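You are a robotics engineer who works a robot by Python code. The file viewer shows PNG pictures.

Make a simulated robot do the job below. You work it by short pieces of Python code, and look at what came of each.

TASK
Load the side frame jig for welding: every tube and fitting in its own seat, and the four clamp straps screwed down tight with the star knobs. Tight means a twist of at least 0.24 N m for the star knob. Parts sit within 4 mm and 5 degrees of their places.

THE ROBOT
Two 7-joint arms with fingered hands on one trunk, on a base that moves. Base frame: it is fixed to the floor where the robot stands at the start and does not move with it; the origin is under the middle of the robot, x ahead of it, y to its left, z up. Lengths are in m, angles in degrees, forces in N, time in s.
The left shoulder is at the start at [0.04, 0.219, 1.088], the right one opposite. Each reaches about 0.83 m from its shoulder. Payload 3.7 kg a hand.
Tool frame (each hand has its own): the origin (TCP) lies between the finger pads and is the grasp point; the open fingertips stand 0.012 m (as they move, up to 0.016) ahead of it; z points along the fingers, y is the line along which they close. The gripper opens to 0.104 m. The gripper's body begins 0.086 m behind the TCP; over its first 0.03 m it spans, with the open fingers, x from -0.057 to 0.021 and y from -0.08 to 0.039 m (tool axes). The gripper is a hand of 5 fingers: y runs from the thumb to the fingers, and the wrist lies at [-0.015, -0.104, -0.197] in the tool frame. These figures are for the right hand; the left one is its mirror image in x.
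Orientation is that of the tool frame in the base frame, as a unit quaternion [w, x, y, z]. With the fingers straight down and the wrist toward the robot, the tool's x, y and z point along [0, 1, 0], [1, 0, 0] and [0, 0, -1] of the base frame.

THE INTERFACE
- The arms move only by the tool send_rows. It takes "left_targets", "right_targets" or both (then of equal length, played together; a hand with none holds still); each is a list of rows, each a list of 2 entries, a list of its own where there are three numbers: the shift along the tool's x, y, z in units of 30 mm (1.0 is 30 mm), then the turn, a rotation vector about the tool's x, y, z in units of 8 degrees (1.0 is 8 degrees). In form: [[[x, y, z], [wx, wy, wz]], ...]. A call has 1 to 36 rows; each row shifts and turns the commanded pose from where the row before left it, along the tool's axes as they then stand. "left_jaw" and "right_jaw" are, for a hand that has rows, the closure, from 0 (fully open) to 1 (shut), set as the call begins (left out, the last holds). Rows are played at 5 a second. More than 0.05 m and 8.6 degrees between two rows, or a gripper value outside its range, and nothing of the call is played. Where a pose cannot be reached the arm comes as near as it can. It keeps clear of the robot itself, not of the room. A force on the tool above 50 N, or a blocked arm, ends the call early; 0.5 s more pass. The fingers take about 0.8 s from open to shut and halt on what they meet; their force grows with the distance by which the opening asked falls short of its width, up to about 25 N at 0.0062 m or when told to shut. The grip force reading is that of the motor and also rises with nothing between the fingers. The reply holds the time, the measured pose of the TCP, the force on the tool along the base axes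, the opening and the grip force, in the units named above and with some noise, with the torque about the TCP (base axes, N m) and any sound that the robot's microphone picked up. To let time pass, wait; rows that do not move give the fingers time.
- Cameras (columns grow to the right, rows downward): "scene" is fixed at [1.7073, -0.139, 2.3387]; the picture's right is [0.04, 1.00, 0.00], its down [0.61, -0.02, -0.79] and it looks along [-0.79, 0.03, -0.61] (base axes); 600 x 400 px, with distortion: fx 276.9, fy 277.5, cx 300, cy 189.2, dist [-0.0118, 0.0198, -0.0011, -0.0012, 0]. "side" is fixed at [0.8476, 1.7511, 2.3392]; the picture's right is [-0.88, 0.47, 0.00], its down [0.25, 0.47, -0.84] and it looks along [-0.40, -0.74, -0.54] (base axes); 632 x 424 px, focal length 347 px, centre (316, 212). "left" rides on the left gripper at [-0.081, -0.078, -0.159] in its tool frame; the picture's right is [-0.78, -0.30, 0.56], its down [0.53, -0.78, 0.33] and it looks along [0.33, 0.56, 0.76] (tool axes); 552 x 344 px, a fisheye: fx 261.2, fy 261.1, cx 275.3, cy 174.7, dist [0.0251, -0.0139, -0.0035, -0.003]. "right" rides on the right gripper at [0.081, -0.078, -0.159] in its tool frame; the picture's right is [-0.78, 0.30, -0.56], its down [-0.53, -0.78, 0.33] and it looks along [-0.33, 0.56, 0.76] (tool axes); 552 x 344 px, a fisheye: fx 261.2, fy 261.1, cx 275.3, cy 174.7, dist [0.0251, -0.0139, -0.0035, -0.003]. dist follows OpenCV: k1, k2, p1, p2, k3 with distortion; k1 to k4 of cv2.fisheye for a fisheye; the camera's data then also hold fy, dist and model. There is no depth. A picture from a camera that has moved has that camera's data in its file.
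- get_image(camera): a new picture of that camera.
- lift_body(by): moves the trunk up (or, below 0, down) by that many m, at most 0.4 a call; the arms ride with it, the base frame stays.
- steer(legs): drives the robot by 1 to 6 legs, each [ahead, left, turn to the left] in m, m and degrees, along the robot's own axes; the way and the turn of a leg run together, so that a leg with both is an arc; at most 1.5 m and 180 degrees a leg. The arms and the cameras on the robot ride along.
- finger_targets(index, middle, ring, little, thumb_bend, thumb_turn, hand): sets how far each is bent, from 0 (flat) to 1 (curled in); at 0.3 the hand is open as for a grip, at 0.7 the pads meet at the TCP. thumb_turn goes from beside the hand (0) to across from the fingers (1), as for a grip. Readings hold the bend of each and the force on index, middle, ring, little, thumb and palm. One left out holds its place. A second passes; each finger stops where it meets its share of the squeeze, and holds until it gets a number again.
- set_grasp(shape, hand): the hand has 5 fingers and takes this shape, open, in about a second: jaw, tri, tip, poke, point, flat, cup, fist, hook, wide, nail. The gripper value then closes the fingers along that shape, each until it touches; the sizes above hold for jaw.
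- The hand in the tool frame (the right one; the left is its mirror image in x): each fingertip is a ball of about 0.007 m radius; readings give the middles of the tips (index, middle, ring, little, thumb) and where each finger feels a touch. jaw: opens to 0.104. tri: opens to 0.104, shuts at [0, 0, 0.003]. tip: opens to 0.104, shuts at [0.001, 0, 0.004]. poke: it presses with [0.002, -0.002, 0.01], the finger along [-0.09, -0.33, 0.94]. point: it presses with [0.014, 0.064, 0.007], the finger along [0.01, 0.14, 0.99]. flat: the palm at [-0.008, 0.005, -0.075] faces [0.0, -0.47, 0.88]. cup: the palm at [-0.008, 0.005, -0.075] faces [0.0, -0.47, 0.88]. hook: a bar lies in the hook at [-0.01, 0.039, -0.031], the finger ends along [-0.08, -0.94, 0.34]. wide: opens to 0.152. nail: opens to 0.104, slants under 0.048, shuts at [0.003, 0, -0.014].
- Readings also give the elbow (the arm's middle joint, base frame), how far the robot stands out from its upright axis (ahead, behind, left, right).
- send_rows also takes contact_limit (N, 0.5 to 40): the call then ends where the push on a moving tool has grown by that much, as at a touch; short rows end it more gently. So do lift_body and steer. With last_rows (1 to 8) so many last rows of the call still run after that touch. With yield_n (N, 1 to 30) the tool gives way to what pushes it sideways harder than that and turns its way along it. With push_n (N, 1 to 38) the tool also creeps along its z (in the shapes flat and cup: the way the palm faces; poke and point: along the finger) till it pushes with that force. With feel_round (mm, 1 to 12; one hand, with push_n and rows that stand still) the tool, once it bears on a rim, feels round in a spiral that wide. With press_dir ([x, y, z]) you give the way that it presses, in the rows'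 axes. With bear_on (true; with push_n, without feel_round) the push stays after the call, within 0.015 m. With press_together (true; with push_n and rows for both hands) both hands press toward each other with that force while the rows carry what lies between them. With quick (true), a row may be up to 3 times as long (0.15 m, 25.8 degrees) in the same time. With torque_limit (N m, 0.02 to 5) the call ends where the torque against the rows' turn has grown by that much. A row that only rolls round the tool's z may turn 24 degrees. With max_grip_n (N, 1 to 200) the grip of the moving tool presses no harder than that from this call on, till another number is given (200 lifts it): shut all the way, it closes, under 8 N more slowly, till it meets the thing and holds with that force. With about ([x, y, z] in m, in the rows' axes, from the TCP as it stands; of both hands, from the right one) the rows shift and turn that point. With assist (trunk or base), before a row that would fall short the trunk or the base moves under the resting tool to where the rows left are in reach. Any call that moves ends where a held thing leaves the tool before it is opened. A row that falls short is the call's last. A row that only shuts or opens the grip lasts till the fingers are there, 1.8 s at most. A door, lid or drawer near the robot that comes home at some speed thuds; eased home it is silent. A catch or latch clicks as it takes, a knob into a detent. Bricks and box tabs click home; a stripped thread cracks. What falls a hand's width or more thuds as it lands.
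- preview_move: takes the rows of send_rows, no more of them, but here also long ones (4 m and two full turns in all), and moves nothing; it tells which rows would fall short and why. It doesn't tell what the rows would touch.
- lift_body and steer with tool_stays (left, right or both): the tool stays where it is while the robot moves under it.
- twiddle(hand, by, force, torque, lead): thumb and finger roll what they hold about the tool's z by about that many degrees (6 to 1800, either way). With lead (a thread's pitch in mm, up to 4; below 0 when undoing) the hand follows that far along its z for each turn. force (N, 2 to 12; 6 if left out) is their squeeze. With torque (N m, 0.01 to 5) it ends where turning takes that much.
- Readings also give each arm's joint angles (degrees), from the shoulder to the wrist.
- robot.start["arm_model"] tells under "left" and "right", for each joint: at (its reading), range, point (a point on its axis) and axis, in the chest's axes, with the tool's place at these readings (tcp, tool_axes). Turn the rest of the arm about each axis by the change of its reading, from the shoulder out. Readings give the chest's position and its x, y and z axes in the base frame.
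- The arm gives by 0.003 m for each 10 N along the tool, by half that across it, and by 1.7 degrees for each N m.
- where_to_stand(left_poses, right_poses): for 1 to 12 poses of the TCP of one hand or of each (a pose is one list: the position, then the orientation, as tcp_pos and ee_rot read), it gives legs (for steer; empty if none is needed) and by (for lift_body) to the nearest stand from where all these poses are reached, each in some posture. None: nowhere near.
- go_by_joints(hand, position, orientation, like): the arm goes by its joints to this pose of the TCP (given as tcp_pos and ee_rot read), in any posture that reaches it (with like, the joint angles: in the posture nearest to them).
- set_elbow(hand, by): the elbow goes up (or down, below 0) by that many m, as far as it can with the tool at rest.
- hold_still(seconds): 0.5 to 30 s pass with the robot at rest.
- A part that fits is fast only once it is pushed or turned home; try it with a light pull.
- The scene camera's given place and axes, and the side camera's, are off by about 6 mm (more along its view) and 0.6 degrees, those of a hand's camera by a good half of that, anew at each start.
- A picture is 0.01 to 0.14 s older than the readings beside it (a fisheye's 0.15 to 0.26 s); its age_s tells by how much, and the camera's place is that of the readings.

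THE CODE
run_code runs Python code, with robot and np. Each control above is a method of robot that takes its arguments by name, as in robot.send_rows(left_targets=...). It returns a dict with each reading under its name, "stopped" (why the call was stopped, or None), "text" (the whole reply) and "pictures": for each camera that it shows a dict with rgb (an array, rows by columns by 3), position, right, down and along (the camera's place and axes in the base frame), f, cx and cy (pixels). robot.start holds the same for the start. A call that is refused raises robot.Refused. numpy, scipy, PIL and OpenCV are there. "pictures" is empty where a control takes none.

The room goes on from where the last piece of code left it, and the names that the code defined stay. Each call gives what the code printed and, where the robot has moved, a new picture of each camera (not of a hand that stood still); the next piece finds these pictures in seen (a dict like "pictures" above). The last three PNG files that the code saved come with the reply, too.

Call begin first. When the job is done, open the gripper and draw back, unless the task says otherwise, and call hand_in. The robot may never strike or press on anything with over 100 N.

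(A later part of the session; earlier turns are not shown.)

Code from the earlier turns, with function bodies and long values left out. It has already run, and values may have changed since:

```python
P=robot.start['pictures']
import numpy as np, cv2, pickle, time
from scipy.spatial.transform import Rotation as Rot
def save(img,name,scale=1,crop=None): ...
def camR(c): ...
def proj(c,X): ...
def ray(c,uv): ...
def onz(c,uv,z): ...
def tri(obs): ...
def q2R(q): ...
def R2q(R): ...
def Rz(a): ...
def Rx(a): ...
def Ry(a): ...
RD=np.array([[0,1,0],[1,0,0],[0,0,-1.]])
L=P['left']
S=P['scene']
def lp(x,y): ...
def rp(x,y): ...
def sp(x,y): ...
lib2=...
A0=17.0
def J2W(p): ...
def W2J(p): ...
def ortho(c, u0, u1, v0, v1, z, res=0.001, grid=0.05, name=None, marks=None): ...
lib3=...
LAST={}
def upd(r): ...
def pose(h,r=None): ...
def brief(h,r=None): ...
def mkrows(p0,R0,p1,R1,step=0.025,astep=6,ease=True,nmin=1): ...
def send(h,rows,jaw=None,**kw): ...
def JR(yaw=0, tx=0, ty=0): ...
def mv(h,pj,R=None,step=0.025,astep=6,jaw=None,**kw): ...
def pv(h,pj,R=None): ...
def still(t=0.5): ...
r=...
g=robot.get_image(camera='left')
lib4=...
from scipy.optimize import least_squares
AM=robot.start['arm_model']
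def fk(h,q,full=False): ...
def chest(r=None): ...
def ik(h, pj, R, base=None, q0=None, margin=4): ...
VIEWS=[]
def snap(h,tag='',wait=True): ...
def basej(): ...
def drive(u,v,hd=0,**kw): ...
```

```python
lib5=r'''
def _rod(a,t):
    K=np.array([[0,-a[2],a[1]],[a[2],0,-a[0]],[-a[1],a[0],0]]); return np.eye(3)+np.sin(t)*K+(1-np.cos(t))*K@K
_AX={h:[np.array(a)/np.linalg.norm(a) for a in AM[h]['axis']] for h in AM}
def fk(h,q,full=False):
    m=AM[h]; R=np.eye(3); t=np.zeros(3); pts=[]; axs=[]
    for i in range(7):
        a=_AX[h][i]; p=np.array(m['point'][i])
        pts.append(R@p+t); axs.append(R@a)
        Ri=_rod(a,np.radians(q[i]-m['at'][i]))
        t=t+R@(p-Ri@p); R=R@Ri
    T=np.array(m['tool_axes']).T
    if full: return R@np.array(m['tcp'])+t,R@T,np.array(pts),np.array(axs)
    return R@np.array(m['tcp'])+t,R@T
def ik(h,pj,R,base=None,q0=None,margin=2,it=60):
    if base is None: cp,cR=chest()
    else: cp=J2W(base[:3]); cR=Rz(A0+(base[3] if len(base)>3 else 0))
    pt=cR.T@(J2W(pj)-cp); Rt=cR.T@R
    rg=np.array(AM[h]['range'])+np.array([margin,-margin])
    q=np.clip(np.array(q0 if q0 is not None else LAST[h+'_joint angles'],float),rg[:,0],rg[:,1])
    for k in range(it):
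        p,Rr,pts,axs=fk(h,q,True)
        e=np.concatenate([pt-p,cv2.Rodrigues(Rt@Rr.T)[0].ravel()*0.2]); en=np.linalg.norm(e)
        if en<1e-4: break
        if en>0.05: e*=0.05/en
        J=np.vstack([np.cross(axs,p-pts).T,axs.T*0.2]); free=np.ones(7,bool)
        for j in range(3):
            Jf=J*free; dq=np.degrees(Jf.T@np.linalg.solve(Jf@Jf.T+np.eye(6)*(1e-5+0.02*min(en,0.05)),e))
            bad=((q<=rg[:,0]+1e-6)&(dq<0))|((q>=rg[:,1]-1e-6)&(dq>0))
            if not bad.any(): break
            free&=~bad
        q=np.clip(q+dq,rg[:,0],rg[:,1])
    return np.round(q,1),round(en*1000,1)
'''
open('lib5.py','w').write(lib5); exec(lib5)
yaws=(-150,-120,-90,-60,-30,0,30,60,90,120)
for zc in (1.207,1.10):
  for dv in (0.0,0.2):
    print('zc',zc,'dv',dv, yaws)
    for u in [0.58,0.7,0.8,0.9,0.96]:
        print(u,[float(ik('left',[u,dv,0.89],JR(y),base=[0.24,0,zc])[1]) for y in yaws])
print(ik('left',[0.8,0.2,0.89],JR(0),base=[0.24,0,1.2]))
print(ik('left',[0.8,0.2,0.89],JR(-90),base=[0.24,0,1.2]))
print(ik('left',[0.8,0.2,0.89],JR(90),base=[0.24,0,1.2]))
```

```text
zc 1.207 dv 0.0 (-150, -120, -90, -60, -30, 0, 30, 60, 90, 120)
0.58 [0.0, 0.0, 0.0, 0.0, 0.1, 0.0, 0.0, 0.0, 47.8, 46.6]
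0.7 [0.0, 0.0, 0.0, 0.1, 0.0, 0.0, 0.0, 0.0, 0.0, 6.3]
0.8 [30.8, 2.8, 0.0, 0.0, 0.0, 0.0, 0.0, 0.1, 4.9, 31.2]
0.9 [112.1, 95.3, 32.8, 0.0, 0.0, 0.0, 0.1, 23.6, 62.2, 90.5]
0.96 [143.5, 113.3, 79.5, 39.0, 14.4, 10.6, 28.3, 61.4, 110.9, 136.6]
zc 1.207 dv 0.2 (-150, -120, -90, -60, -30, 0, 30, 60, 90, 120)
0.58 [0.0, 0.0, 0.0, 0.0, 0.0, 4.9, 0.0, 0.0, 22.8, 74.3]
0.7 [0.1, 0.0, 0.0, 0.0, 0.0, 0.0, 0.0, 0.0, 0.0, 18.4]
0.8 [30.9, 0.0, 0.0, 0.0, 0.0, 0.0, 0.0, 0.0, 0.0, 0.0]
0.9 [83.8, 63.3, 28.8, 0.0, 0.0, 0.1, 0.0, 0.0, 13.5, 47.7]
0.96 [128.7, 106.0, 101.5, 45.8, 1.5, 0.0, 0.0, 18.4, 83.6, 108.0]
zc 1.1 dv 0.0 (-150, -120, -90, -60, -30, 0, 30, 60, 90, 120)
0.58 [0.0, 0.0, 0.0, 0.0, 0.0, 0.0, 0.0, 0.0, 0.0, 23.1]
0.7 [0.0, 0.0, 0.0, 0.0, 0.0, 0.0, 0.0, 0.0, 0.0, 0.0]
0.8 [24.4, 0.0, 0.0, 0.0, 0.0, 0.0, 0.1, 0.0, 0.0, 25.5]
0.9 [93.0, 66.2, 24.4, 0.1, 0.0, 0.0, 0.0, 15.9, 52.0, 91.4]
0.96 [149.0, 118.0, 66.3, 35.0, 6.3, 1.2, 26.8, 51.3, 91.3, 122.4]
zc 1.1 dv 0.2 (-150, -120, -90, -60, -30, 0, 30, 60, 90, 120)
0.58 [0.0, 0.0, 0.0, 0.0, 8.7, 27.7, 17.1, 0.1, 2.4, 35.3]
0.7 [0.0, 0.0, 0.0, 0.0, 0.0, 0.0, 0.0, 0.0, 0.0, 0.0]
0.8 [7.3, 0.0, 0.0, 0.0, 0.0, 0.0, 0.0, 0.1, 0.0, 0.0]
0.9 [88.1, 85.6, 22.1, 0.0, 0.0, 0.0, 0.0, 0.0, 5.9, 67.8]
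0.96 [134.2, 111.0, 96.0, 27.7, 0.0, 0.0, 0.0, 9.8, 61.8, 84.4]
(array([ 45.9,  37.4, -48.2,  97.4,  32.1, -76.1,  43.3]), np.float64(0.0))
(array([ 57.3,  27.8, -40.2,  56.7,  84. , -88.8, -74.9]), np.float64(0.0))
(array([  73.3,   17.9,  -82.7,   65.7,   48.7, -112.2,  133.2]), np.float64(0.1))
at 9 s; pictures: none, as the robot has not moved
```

```python
r=mv('right',[0.62,-0.55,1.15],JR(0)); brief('right')
r=mv('left',[0.70,0.30,1.0],JR(0)); brief('left'); print(LAST['left_joint angles'],LAST['chest position'])
c=snap('left','s'); save(c['rgb'],'a.png',2.5)
r=mv('left',[0.85,0.30,1.0],JR(0)); brief('left'); print(LAST['left_joint angles'],LAST['chest position'])
c=snap('left','s'); save(c['rgb'],'b.png',2.5)
```

```text
right J [ 619.8 -549.4 1148.5] yaw -0.2 tilt 0.3 F [0.0, 0.8, 0.8] T [0.01, 0.02, 0.02] open 0.1035 grip 0.2 stop None t 12.7
left J [ 698.2  300.6 1002.8] yaw -0.2 tilt 0.0 F [1.2, 0.6, 0.4] T [-0.02, 0.05, 0.01] open 0.1041 grip 0.2 stop None t 16.8
[51.1, 76.1, -45.1, 100.7, 69.1, -63.7, 22.7] [0.2224, -0.0613, 1.2059]
left J [850.7 300.5 997.9] yaw -0.2 tilt 0.0 F [1.0, -0.9, 0.3] T [-0.03, 0.0, 0.0] open 0.1041 grip 0.1 stop None t 20.2
[69.2, 45.7, -47.4, 56.9, 60.8, -66.8, 2.5] [0.225, -0.0619, 1.2055]
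at 21 s; pictures: scene, right, left, side, a.png, b.png
```

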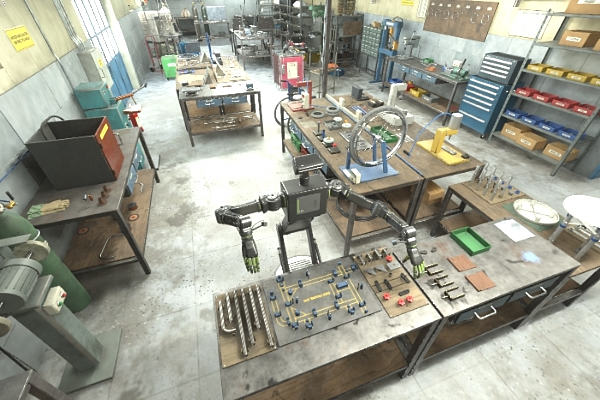

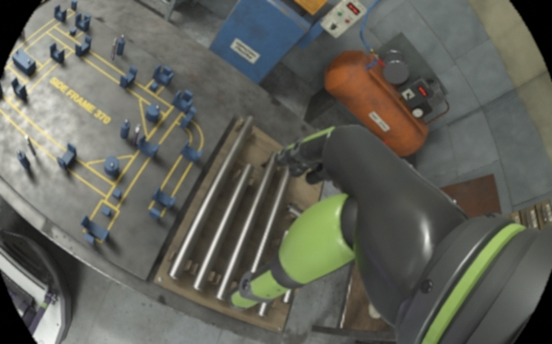

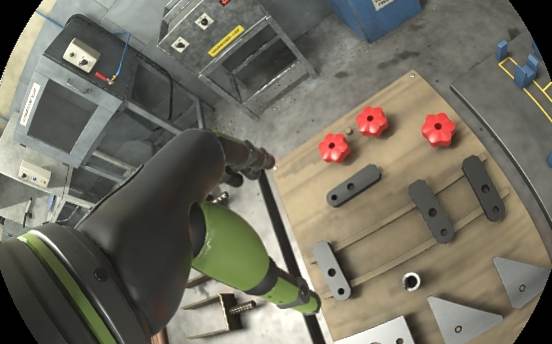

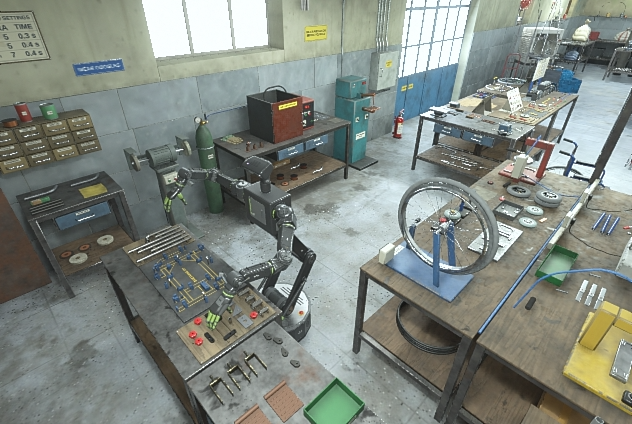

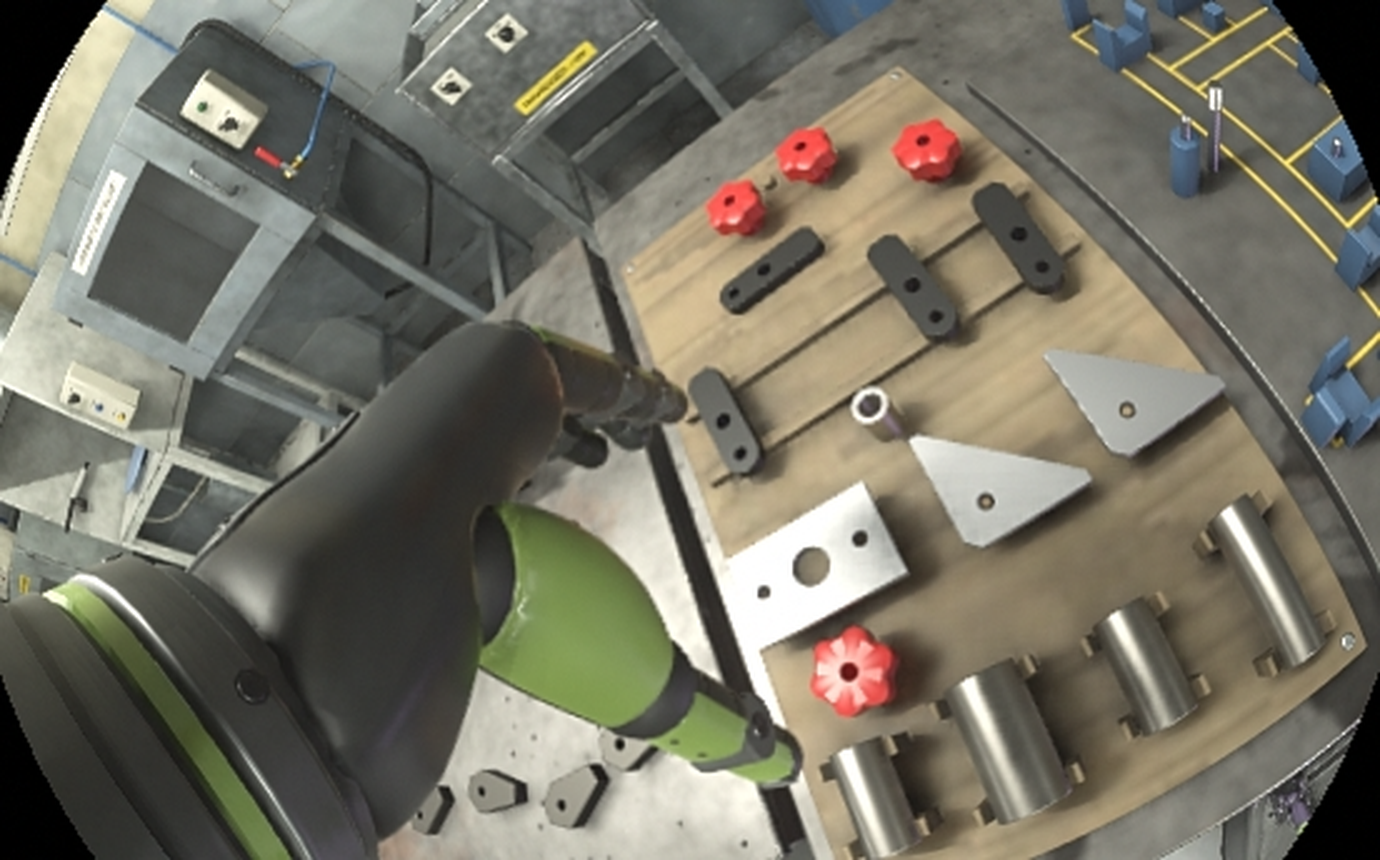

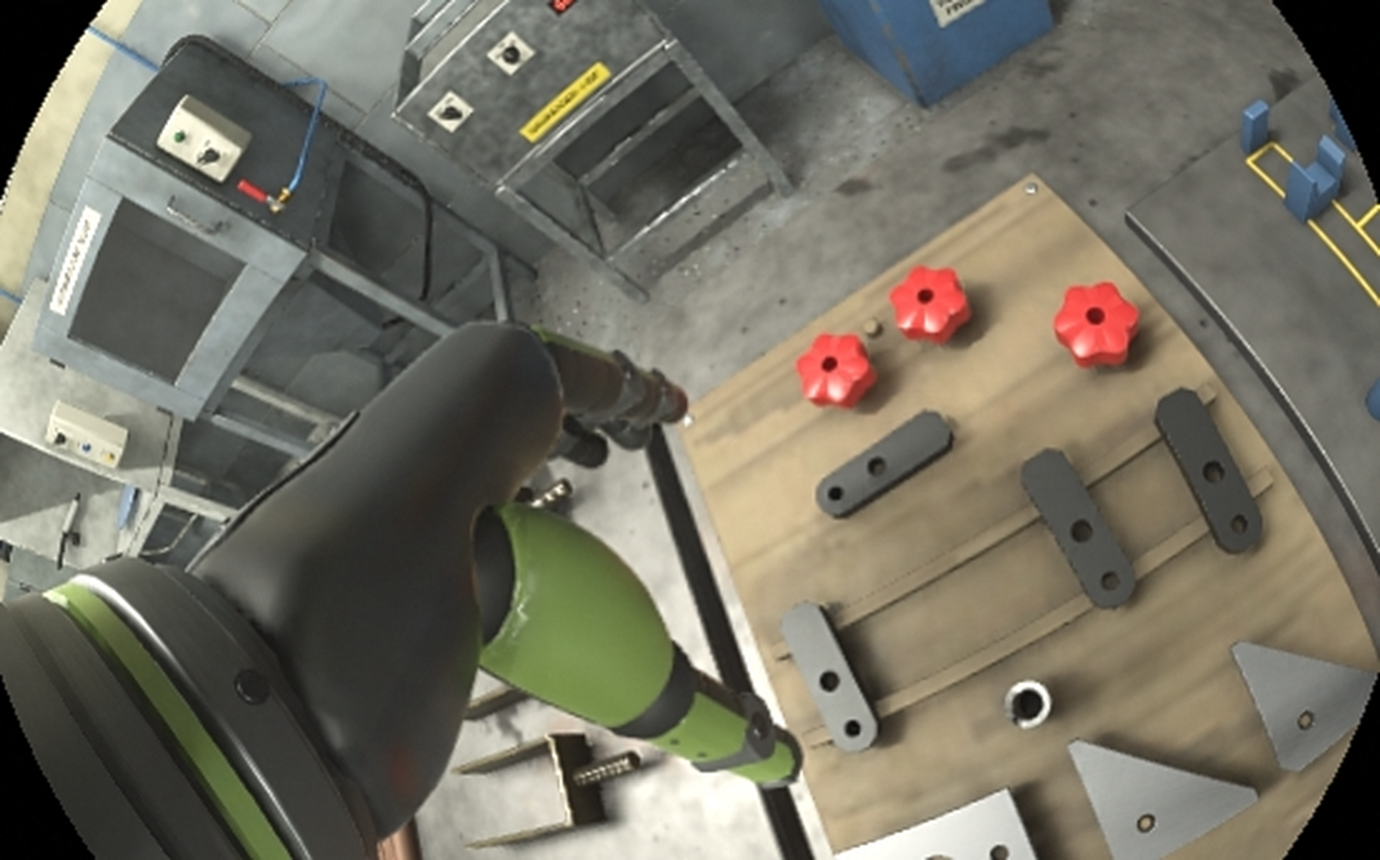

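```python
plan=[(0.90,0.22,0.99,0),(0.78,0.20,0.99,-30),(0.64,0.22,0.99,-30),(0.62,0.10,0.99,0),(0.75,0.06,1.0,0),(0.87,0.03,1.0,0),(0.87,-0.08,1.0,-20),(0.75,-0.08,1.0,-30),(0.63,-0.06,1.0,-30)]
for u,v,z,y in plan:
    r=mv('left',[u,v,z],JR(y)); c=snap('left','s'); brief('left'); print(c['id'],LAST['left_joint angles'])
save(VIEWS[8]['rgb'],'a.png',2.5);save(VIEWS[9]['rgb'],'b.png',2.5);save(VIEWS[12]['rgb'],'c.png',2.5)
```

```text
left J [899.5 219.2 989.1] yaw 0.2 tilt 0.3 F [0.0, 0.7, 0.1] T [0.0, 0.01, -0.05] open 0.1041 grip 0.1 stop None t 22.7
4 [73.4, 32.5, -50.2, 47.4, 53.7, -65.0, 7.8]
left J [780.  200.2 990.7] yaw -29.9 tilt 0.3 F [0.9, 0.4, -0.6] T [-0.03, 0.0, 0.0] open 0.1041 grip 0.1 stop None t 25.1
5 [59.2, 52.2, -44.3, 81.1, 75.2, -69.6, -11.9]
left J [639.2 218.8 990.7] yaw -29.9 tilt 0.2 F [-0.3, 0.6, -0.2] T [0.01, 0.0, -0.02] open 0.1041 grip 0.1 stop None t 27.7
6 [41.8, 80.8, -40.7, 112.3, 85.2, -57.2, -1.9]
left J [619.7 101.7 990.5] yaw -0.2 tilt 0.2 F [0.1, -0.9, -0.4] T [0.0, -0.03, 0.0] open 0.1041 grip 0.0 stop None t 29.8
7 [48.1, 59.6, -46.0, 133.1, 46.5, -89.4, 58.8]
left J [ 752.4   60.4 1000.2] yaw 0.2 tilt 0.4 F [0.6, 0.1, 0.3] T [0.01, -0.07, 0.0] open 0.1041 grip 0.1 stop None t 32.3
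8 [61.0, 38.9, -51.7, 102.7, 42.5, -88.2, 47.6]
left J [868.7  28.3 999.2] yaw -0.2 tilt 0.2 F [0.0, 0.5, 0.1] T [0.0, 0.0, -0.02] open 0.1041 grip 0.1 stop None t 34.6
9 [70.3, 21.7, -53.6, 67.8, 39.9, -76.8, 34.6]
left J [870.7 -79.  999.6] yaw -19.7 tilt 0.3 F [-0.1, 0.3, -0.4] T [0.0, 0.0, -0.01] open 0.1041 grip 0.1 stop None t 36.8
10 [73.8, 10.2, -55.9, 57.8, 46.9, -70.9, 18.9]
left J [750.5 -78.9 999.8] yaw -30.1 tilt 0.1 F [0.0, -0.1, -0.2] T [0.05, -0.02, 0.01] open 0.1041 grip 0.0 stop None t 39.2
11 [64.5, 24.3, -55.6, 94.8, 49.8, -80.1, 26.4]
left J [630.5 -60.3 999.8] yaw -30.1 tilt 0.1 F [-0.2, 0.5, 0.7] T [-0.02, -0.01, 0.01] open 0.1041 grip 0.1 stop None t 41.5
12 [57.7, 34.6, -55.1, 123.9, 48.4, -89.2, 41.5]
at 41 s; pictures: scene, left, side, a.png, b.png, c.png
```

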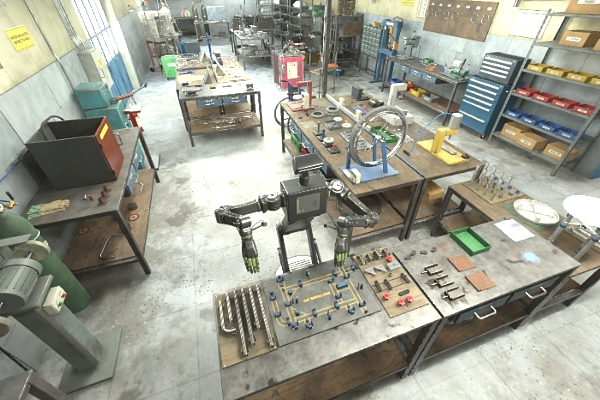

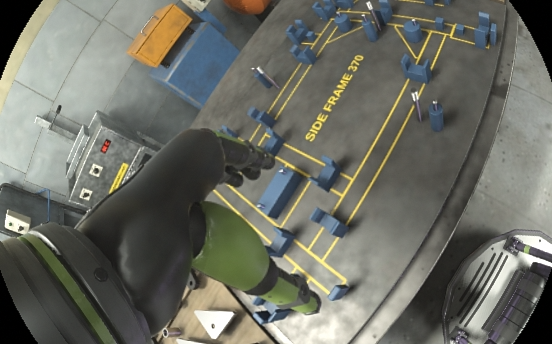

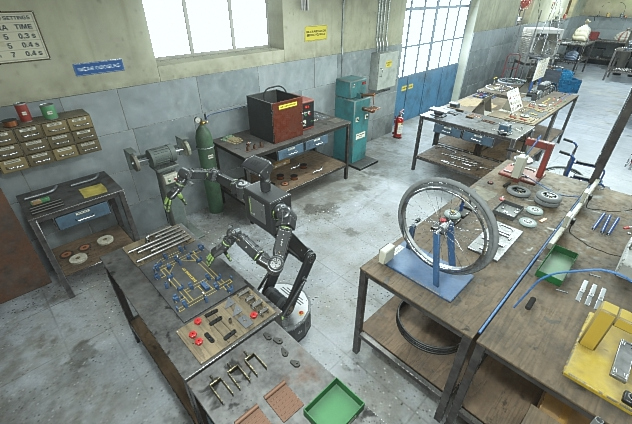

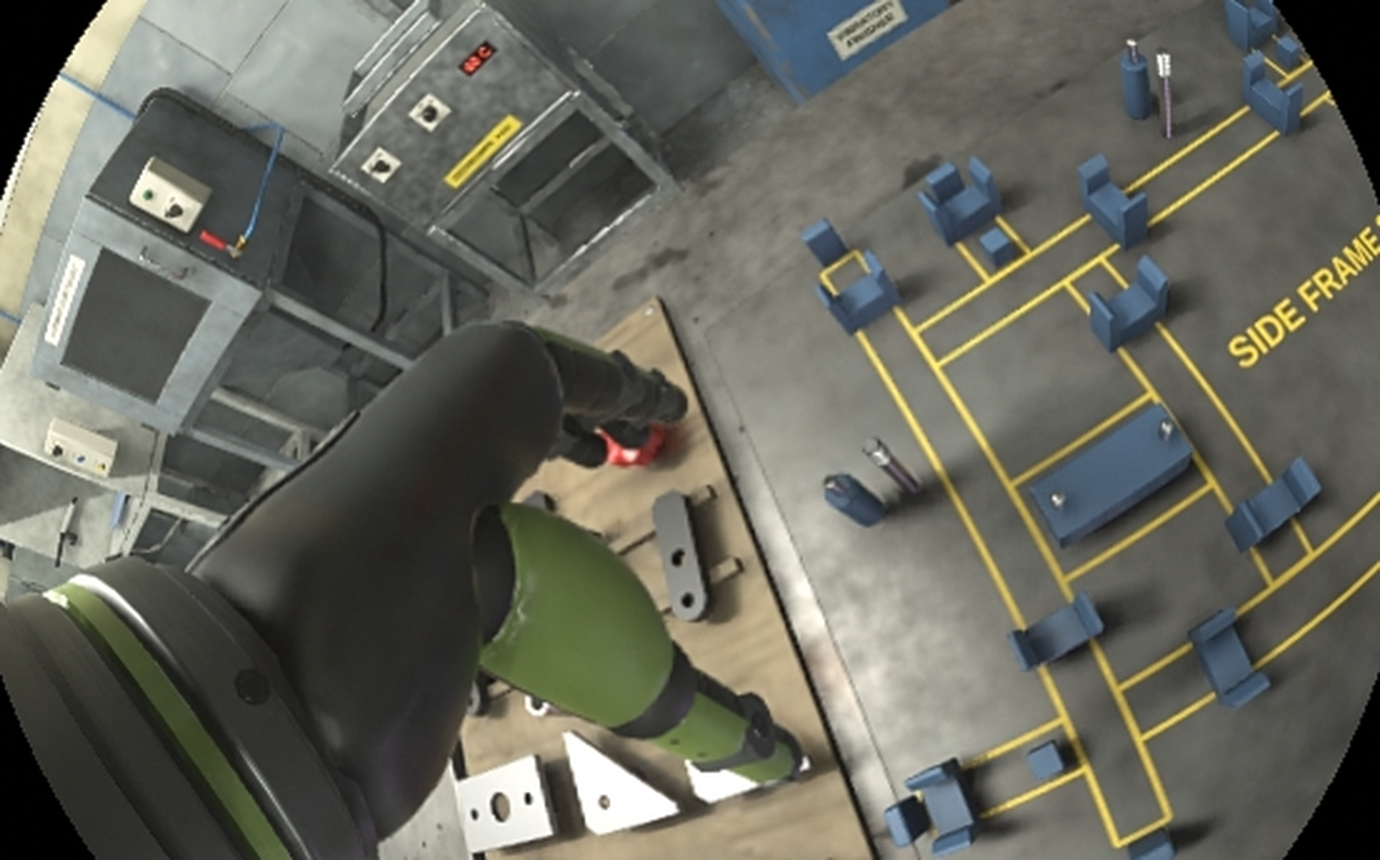

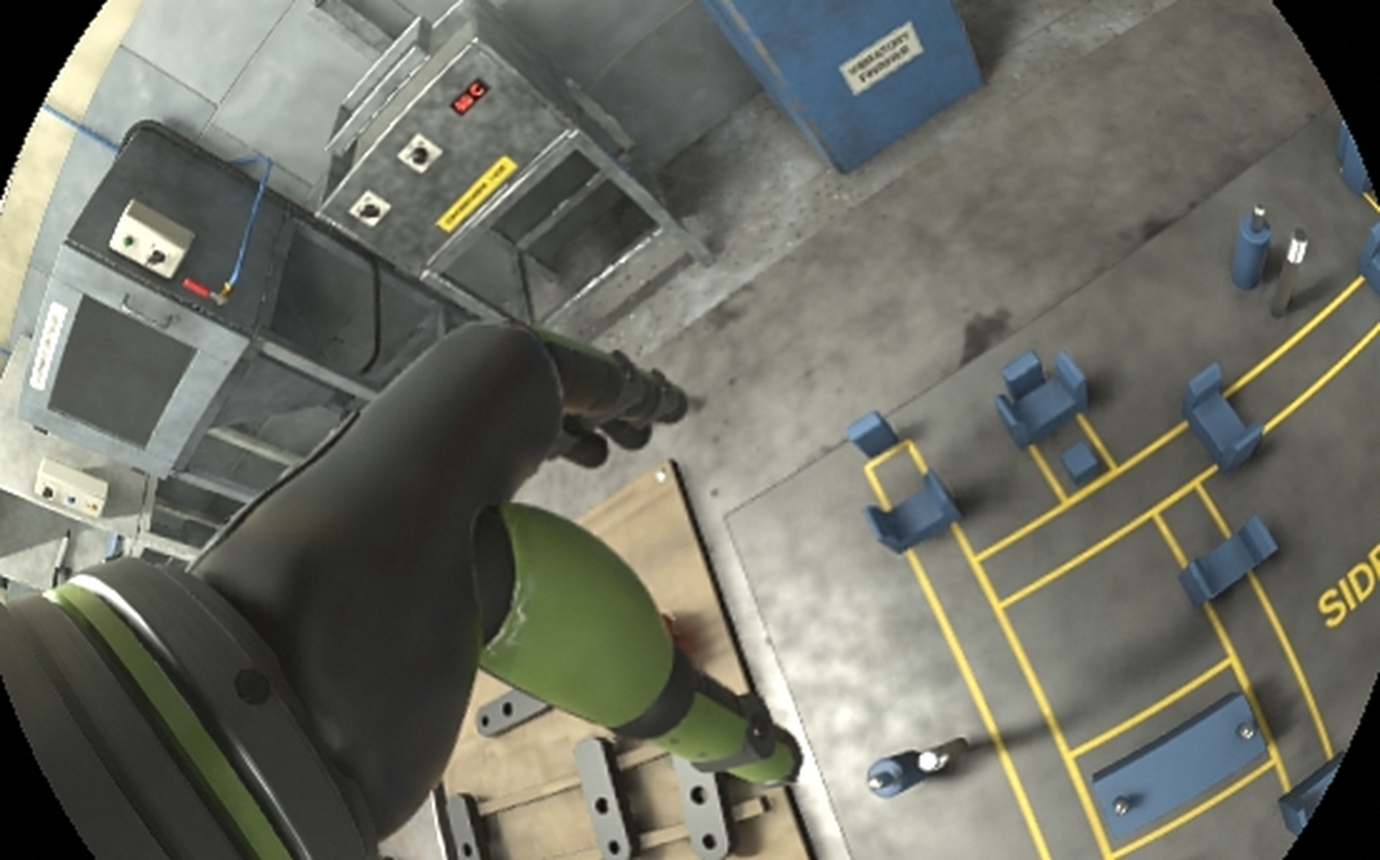

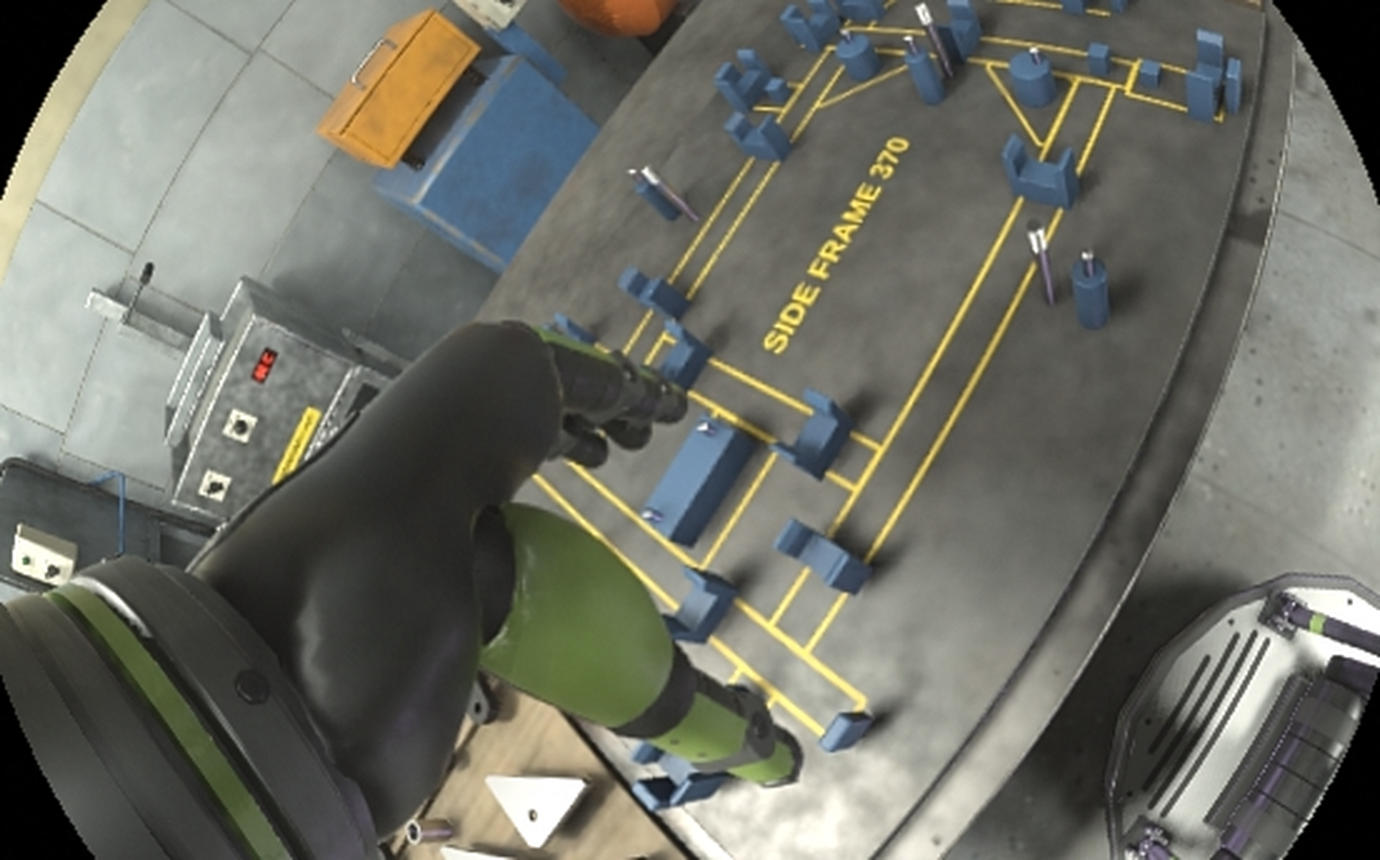

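```python
for u,v,z,y in [(0.66,-0.17,1.0,-20),(0.80,-0.20,1.0,-10)]:
    r=mv('left',[u,v,z],JR(y)); c=snap('left','s'); brief('left'); print(c['id'],LAST['left_joint angles'])
r=mv('left',[0.75,0.0,1.03],JR(0))
r=mv('right',[0.62,-0.50,1.15],JR(0))
drive(0.21,-0.58)
r=mv('right',[0.55,-1.0,1.15],JR(-20))
plan=[(0.90,-0.30,1.0,0),(0.78,-0.32,1.0,0),(0.65,-0.30,1.0,0),(0.62,-0.42,1.0,-20),(0.76,-0.44,1.0,20),(0.89,-0.42,1.0,-10),(0.89,-0.58,1.0,-10),(0.76,-0.57,1.0,-10),(0.62,-0.58,1.0,-20),(0.66,-0.68,1.0,-10),(0.84,-0.68,1.0,-10)]
for u,v,z,y in plan:
    r=mv('left',[u,v,z],JR(y)); c=snap('left','s'); brief('left'); print(c['id'],LAST['left_joint angles'])
save(VIEWS[15]['rgb'],'a.png',2.5);save(VIEWS[17]['rgb'],'b.png',2.5);save(VIEWS[22]['rgb'],'c.png',2.5)
pickle.dump(VIEWS,open('views.pkl','wb'))
```

```text
left J [ 657.1 -169.2  998.1] yaw -20.2 tilt 0.5 F [-0.6, -0.3, 0.4] T [0.0, -0.03, 0.03] open 0.1041 grip 0.0 stop None t 43.7
13 [62.5, 12.6, -62.3, 108.6, 35.5, -96.7, 54.4]
left J [ 802.8 -200.4 1001.1] yaw -10.0 tilt 0.1 F [0.0, 0.1, 0.8] T [0.03, 0.02, 0.0] open 0.1041 grip 0.0 stop None t 46.3
14 [72.6, -1.2, -62.5, 66.8, 34.2, -81.8, 47.6]
base [ 0.2162 -0.5756  0.5   ] None
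left J [ 900.3 -301.1 1001. ] yaw 0.1 tilt 0.2 F [-0.1, 0.0, -0.4] T [0.01, 0.01, 0.02] open 0.1041 grip 0.1 stop None t 59.2
15 [70.3, 31.0, -49.9, 61.6, 47.5, -71.2, 20.1]
left J [ 778.6 -318.2 1000.4] yaw -0.0 tilt 0.4 F [0.2, 0.0, 0.4] T [0.01, 0.0, 0.02] open 0.1041 grip 0.1 stop None t 61.5
16 [59.2, 47.3, -48.4, 99.9, 48.4, -81.3, 39.1]
left J [ 650.4 -300.6  999.2] yaw 0.2 tilt 0.3 F [0.8, 0.5, -0.1] T [0.0, 0.05, 0.02] open 0.1041 grip 0.1 stop None t 63.9
17 [48.0, 68.2, -44.0, 129.0, 52.8, -80.8, 52.2]
left J [ 620.  -418.9  999.5] yaw -20.2 tilt 0.1 F [-0.2, 0.8, 0.3] T [-0.04, -0.05, 0.0] open 0.1041 grip 0.0 stop None t 66.3
18 [52.6, 52.6, -49.4, 134.7, 52.2, -86.8, 46.9]
left J [ 759.8 -441.9 1000.6] yaw 19.9 tilt 0.2 F [0.7, 0.2, 0.2] T [-0.01, -0.01, -0.01] open 0.1041 grip 0.2 stop None t 68.9
19 [63.6, 27.0, -56.9, 102.1, 31.4, -104.8, 70.5]
left J [ 888.2 -418.3  997.9] yaw -9.9 tilt 0.3 F [0.0, -0.5, 0.5] T [-0.01, 0.03, -0.03] open 0.1041 grip 0.0 stop None t 71.5
20 [70.6, 22.9, -53.5, 66.3, 47.0, -72.5, 22.7]
left J [ 892.3 -580.  1002.2] yaw -9.9 tilt 0.3 F [0.1, 0.0, 0.1] T [0.0, 0.0, 0.0] open 0.1041 grip 0.0 stop None t 74.4
21 [75.5, 1.3, -58.3, 51.9, 39.0, -72.1, 32.7]
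left J [ 758.8 -571.4  998.3] yaw -10.0 tilt 0.5 F [-0.1, -0.2, 0.1] T [-0.03, -0.01, -0.04] open 0.1041 grip 0.0 stop None t 76.7
22 [66.7, 15.5, -61.6, 95.1, 36.5, -91.1, 52.5]
left J [ 620.3 -578.2  999.6] yaw -20.0 tilt 0.3 F [-0.7, 0.8, 0.5] T [-0.02, 0.03, -0.01] open 0.1041 grip 0.1 stop None t 79.1
23 [60.8, 20.3, -63.3, 124.6, 37.9, -102.0, 60.7]
left J [ 658.6 -679.9 1000.7] yaw -10.0 tilt 0.0 F [-0.1, -0.6, -0.1] T [-0.01, 0.0, 0.01] open 0.1041 grip 0.1 stop None t 81.5
24 [73.8, 2.6, -75.9, 101.5, 38.8, -99.2, 76.1]
left J [ 842.2 -681.4  998.8] yaw -10.0 tilt 0.0 F [0.0, -0.6, 0.1] T [0.02, -0.02, 0.02] open 0.1041 grip 0.1 stop None t 84.5
25 [84.8, -6.0, -82.6, 52.6, 52.6, -68.6, 52.3]
at 84 s; pictures: scene, right, left, side, a.png, b.png, c.png
```

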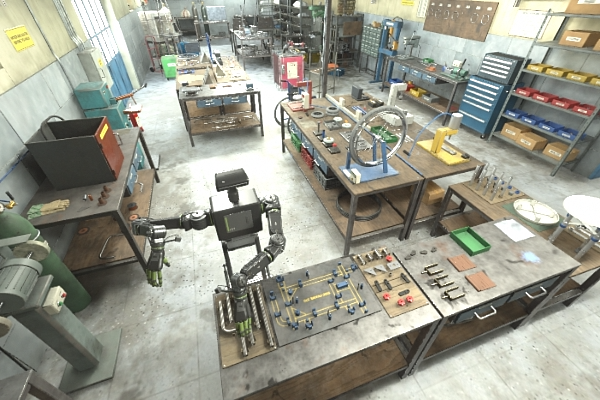

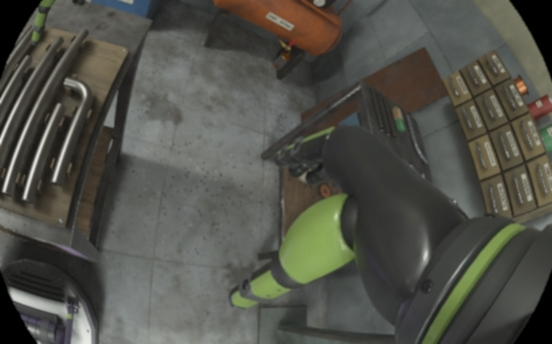

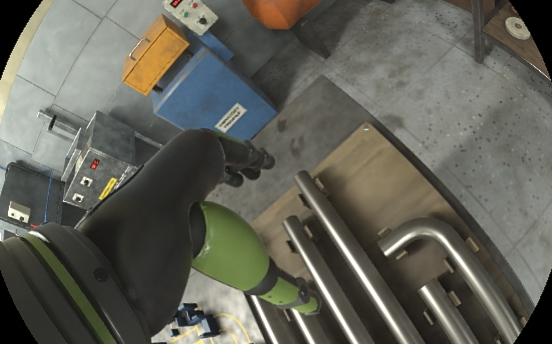

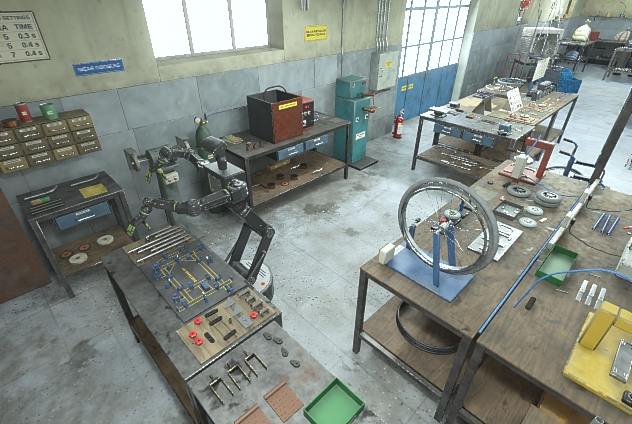

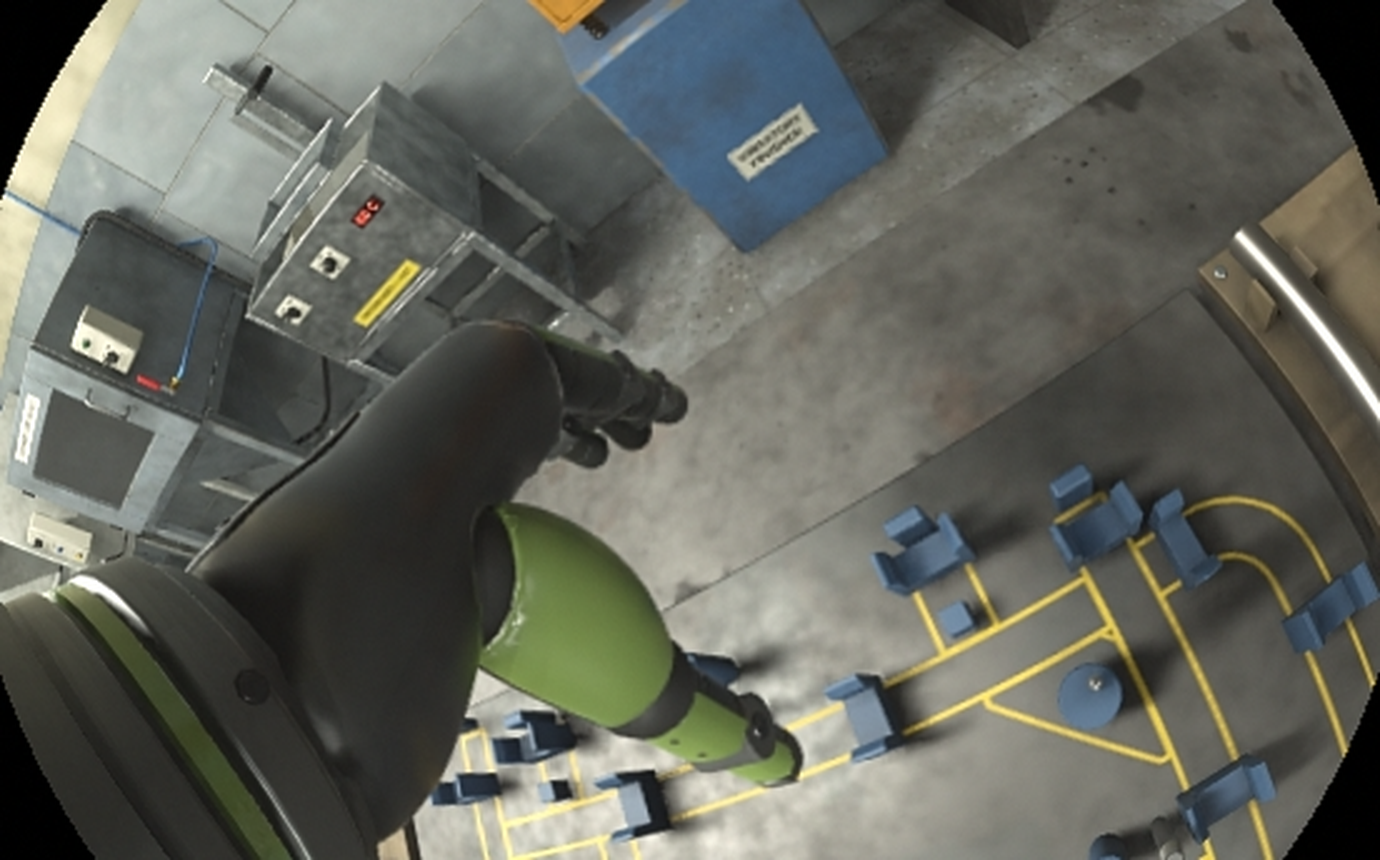

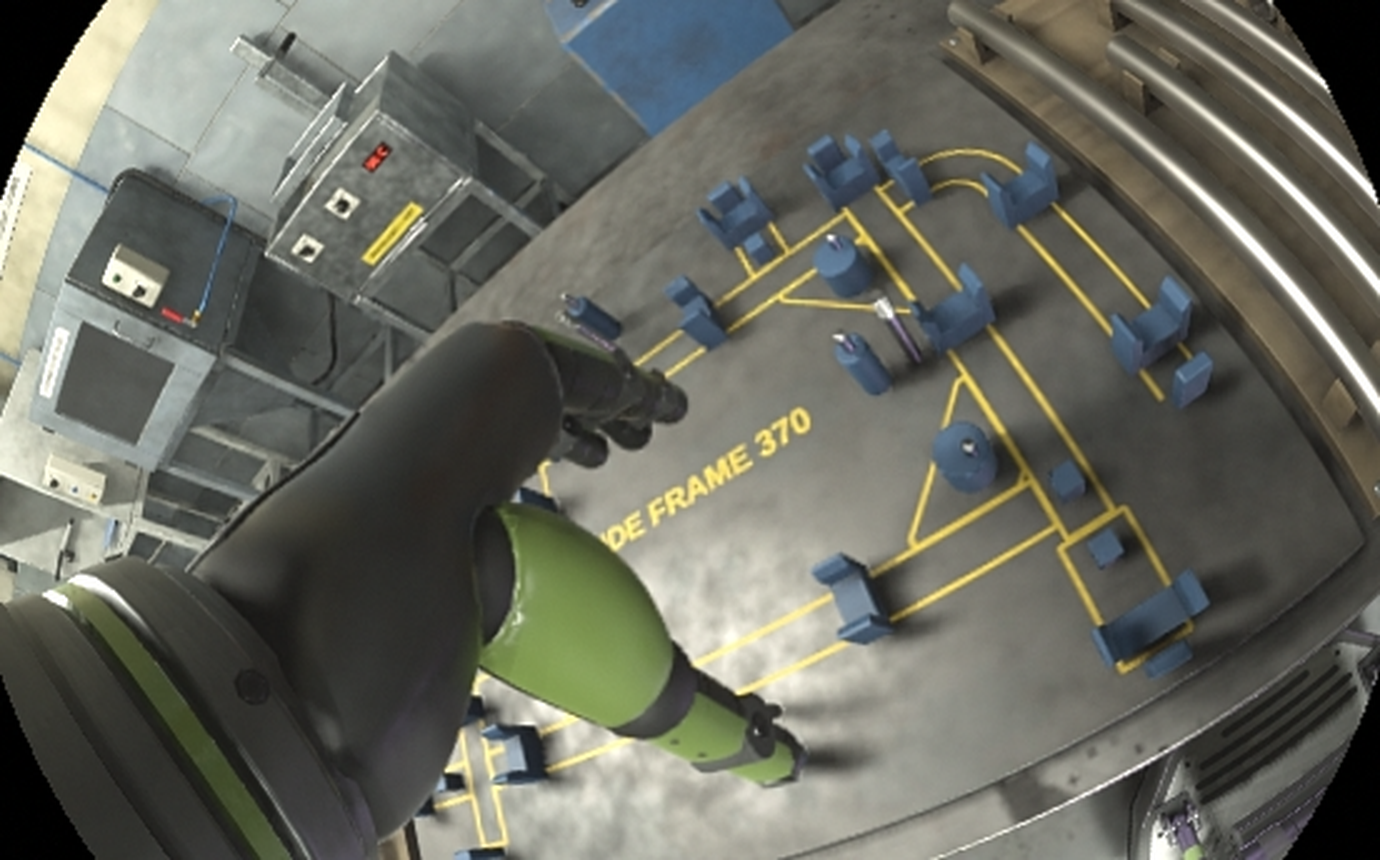

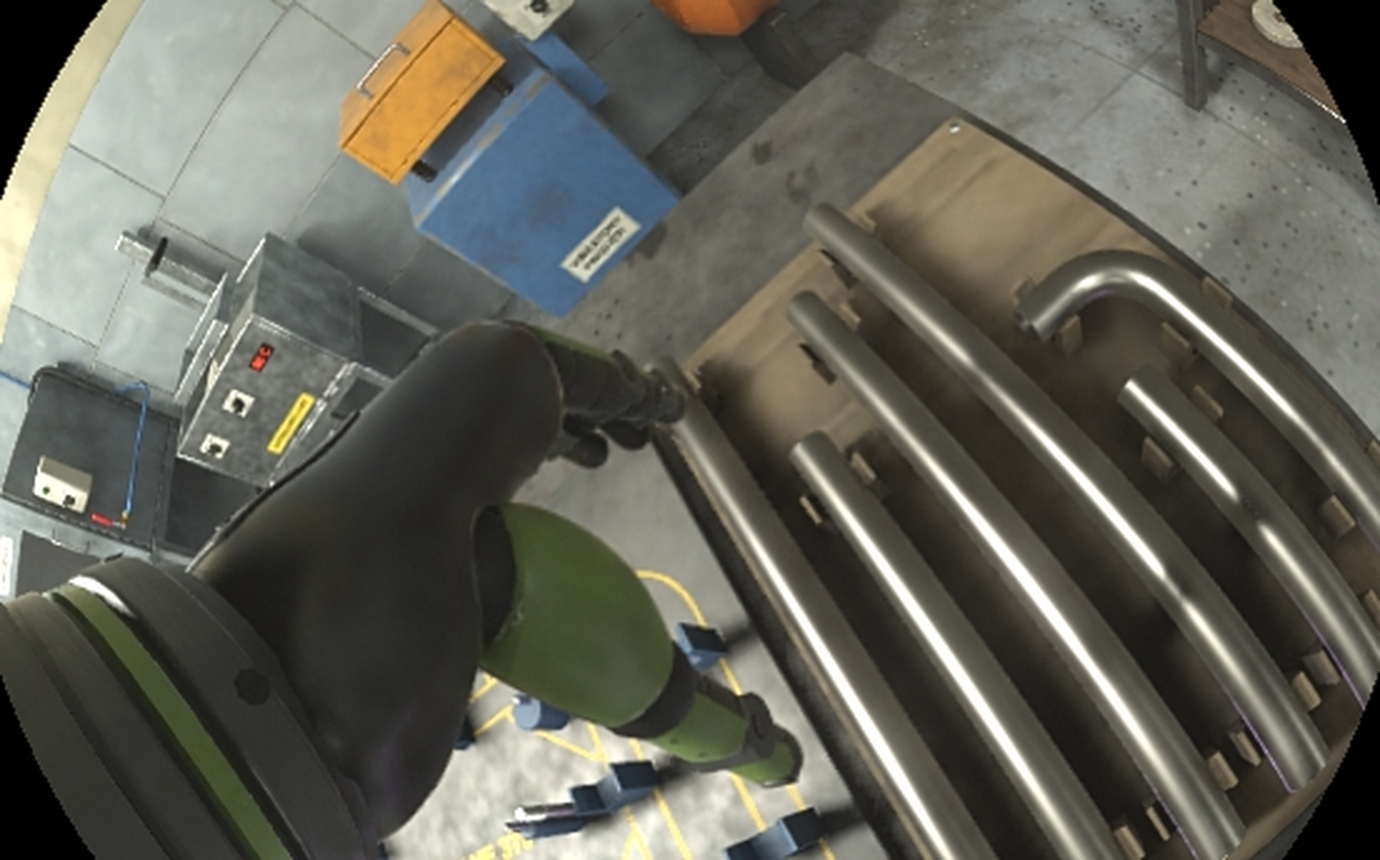

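```python
# hand mask from image constancy
st=np.stack([v['rgb'].astype(float) for v in VIEWS if v['cam']=='left'])
hm=np.zeros((344,552),np.uint8)
poly=np.array([(0,344),(0,232),(30,226),(72,220),(100,188),(140,158),(185,124),(215,124),(250,136),(278,150),(280,168),(262,184),(246,192),(222,192),(212,200),(245,216),(268,245),(280,260),(305,272),(324,296),(320,316),(300,318),(262,305),(240,296),(194,272),(186,305),(155,344)])
cv2.fillPoly(hm,[poly],255)
yy,xx=np.mgrid[:344,:552]; hm[np.hypot(xx-275.3,yy-174.7)>275]=255
HM={'left':cv2.dilate(hm,np.ones((5,5))),}
HM['right']=HM['left'][:,::-1].copy()
def yel(im):
    im=im.astype(np.float32); return np.clip((im[...,0]+im[...,1])/2-im[...,2],0,255)
def orthof(c,img,u0,u1,v0,v1,z,res):
    us=u1-np.arange(int(round((u1-u0)/res)))*res; vs=v1-np.arange(int(round((v1-v0)/res)))*res
    U,V=np.meshgrid(us,vs,indexing='ij'); X=J2W(np.stack([U,V,np.full_like(U,z)],-1))
    uv=proj(c,X).astype(np.float32)
    im=cv2.remap(img,uv[...,0],uv[...,1],cv2.INTER_CUBIC)
    m=cv2.remap(255-HM[c['cam']],uv[...,0],uv[...,1],cv2.INTER_NEAREST)>0
    d=np.linalg.norm(X-c['position'],axis=-1); cosi=(c['position'][2]-z)/d
    return im,m,d,cosi
LV=[v for v in VIEWS if v['cam']=='left' and v['tag']=='s']
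def mosaic(views,u0,u1,v0,v1,z,res,pw=6):
    acc=0;ws=0
    for c in views:
        im,m,d,ci=orthof(c,c['rgb'].astype(np.float32),u0,u1,v0,v1,z,res)
        w=m*(ci/d*0.25)**pw
        acc=acc+im*w[...,None]; ws=ws+w
    return acc/np.maximum(ws,1e-12)[...,None]
M=mosaic(LV,0.54,1.0,-0.55,0.1,0.86,0.0005)
save(M,'a.png')
```

```text
at 84 s; pictures: a.png
```

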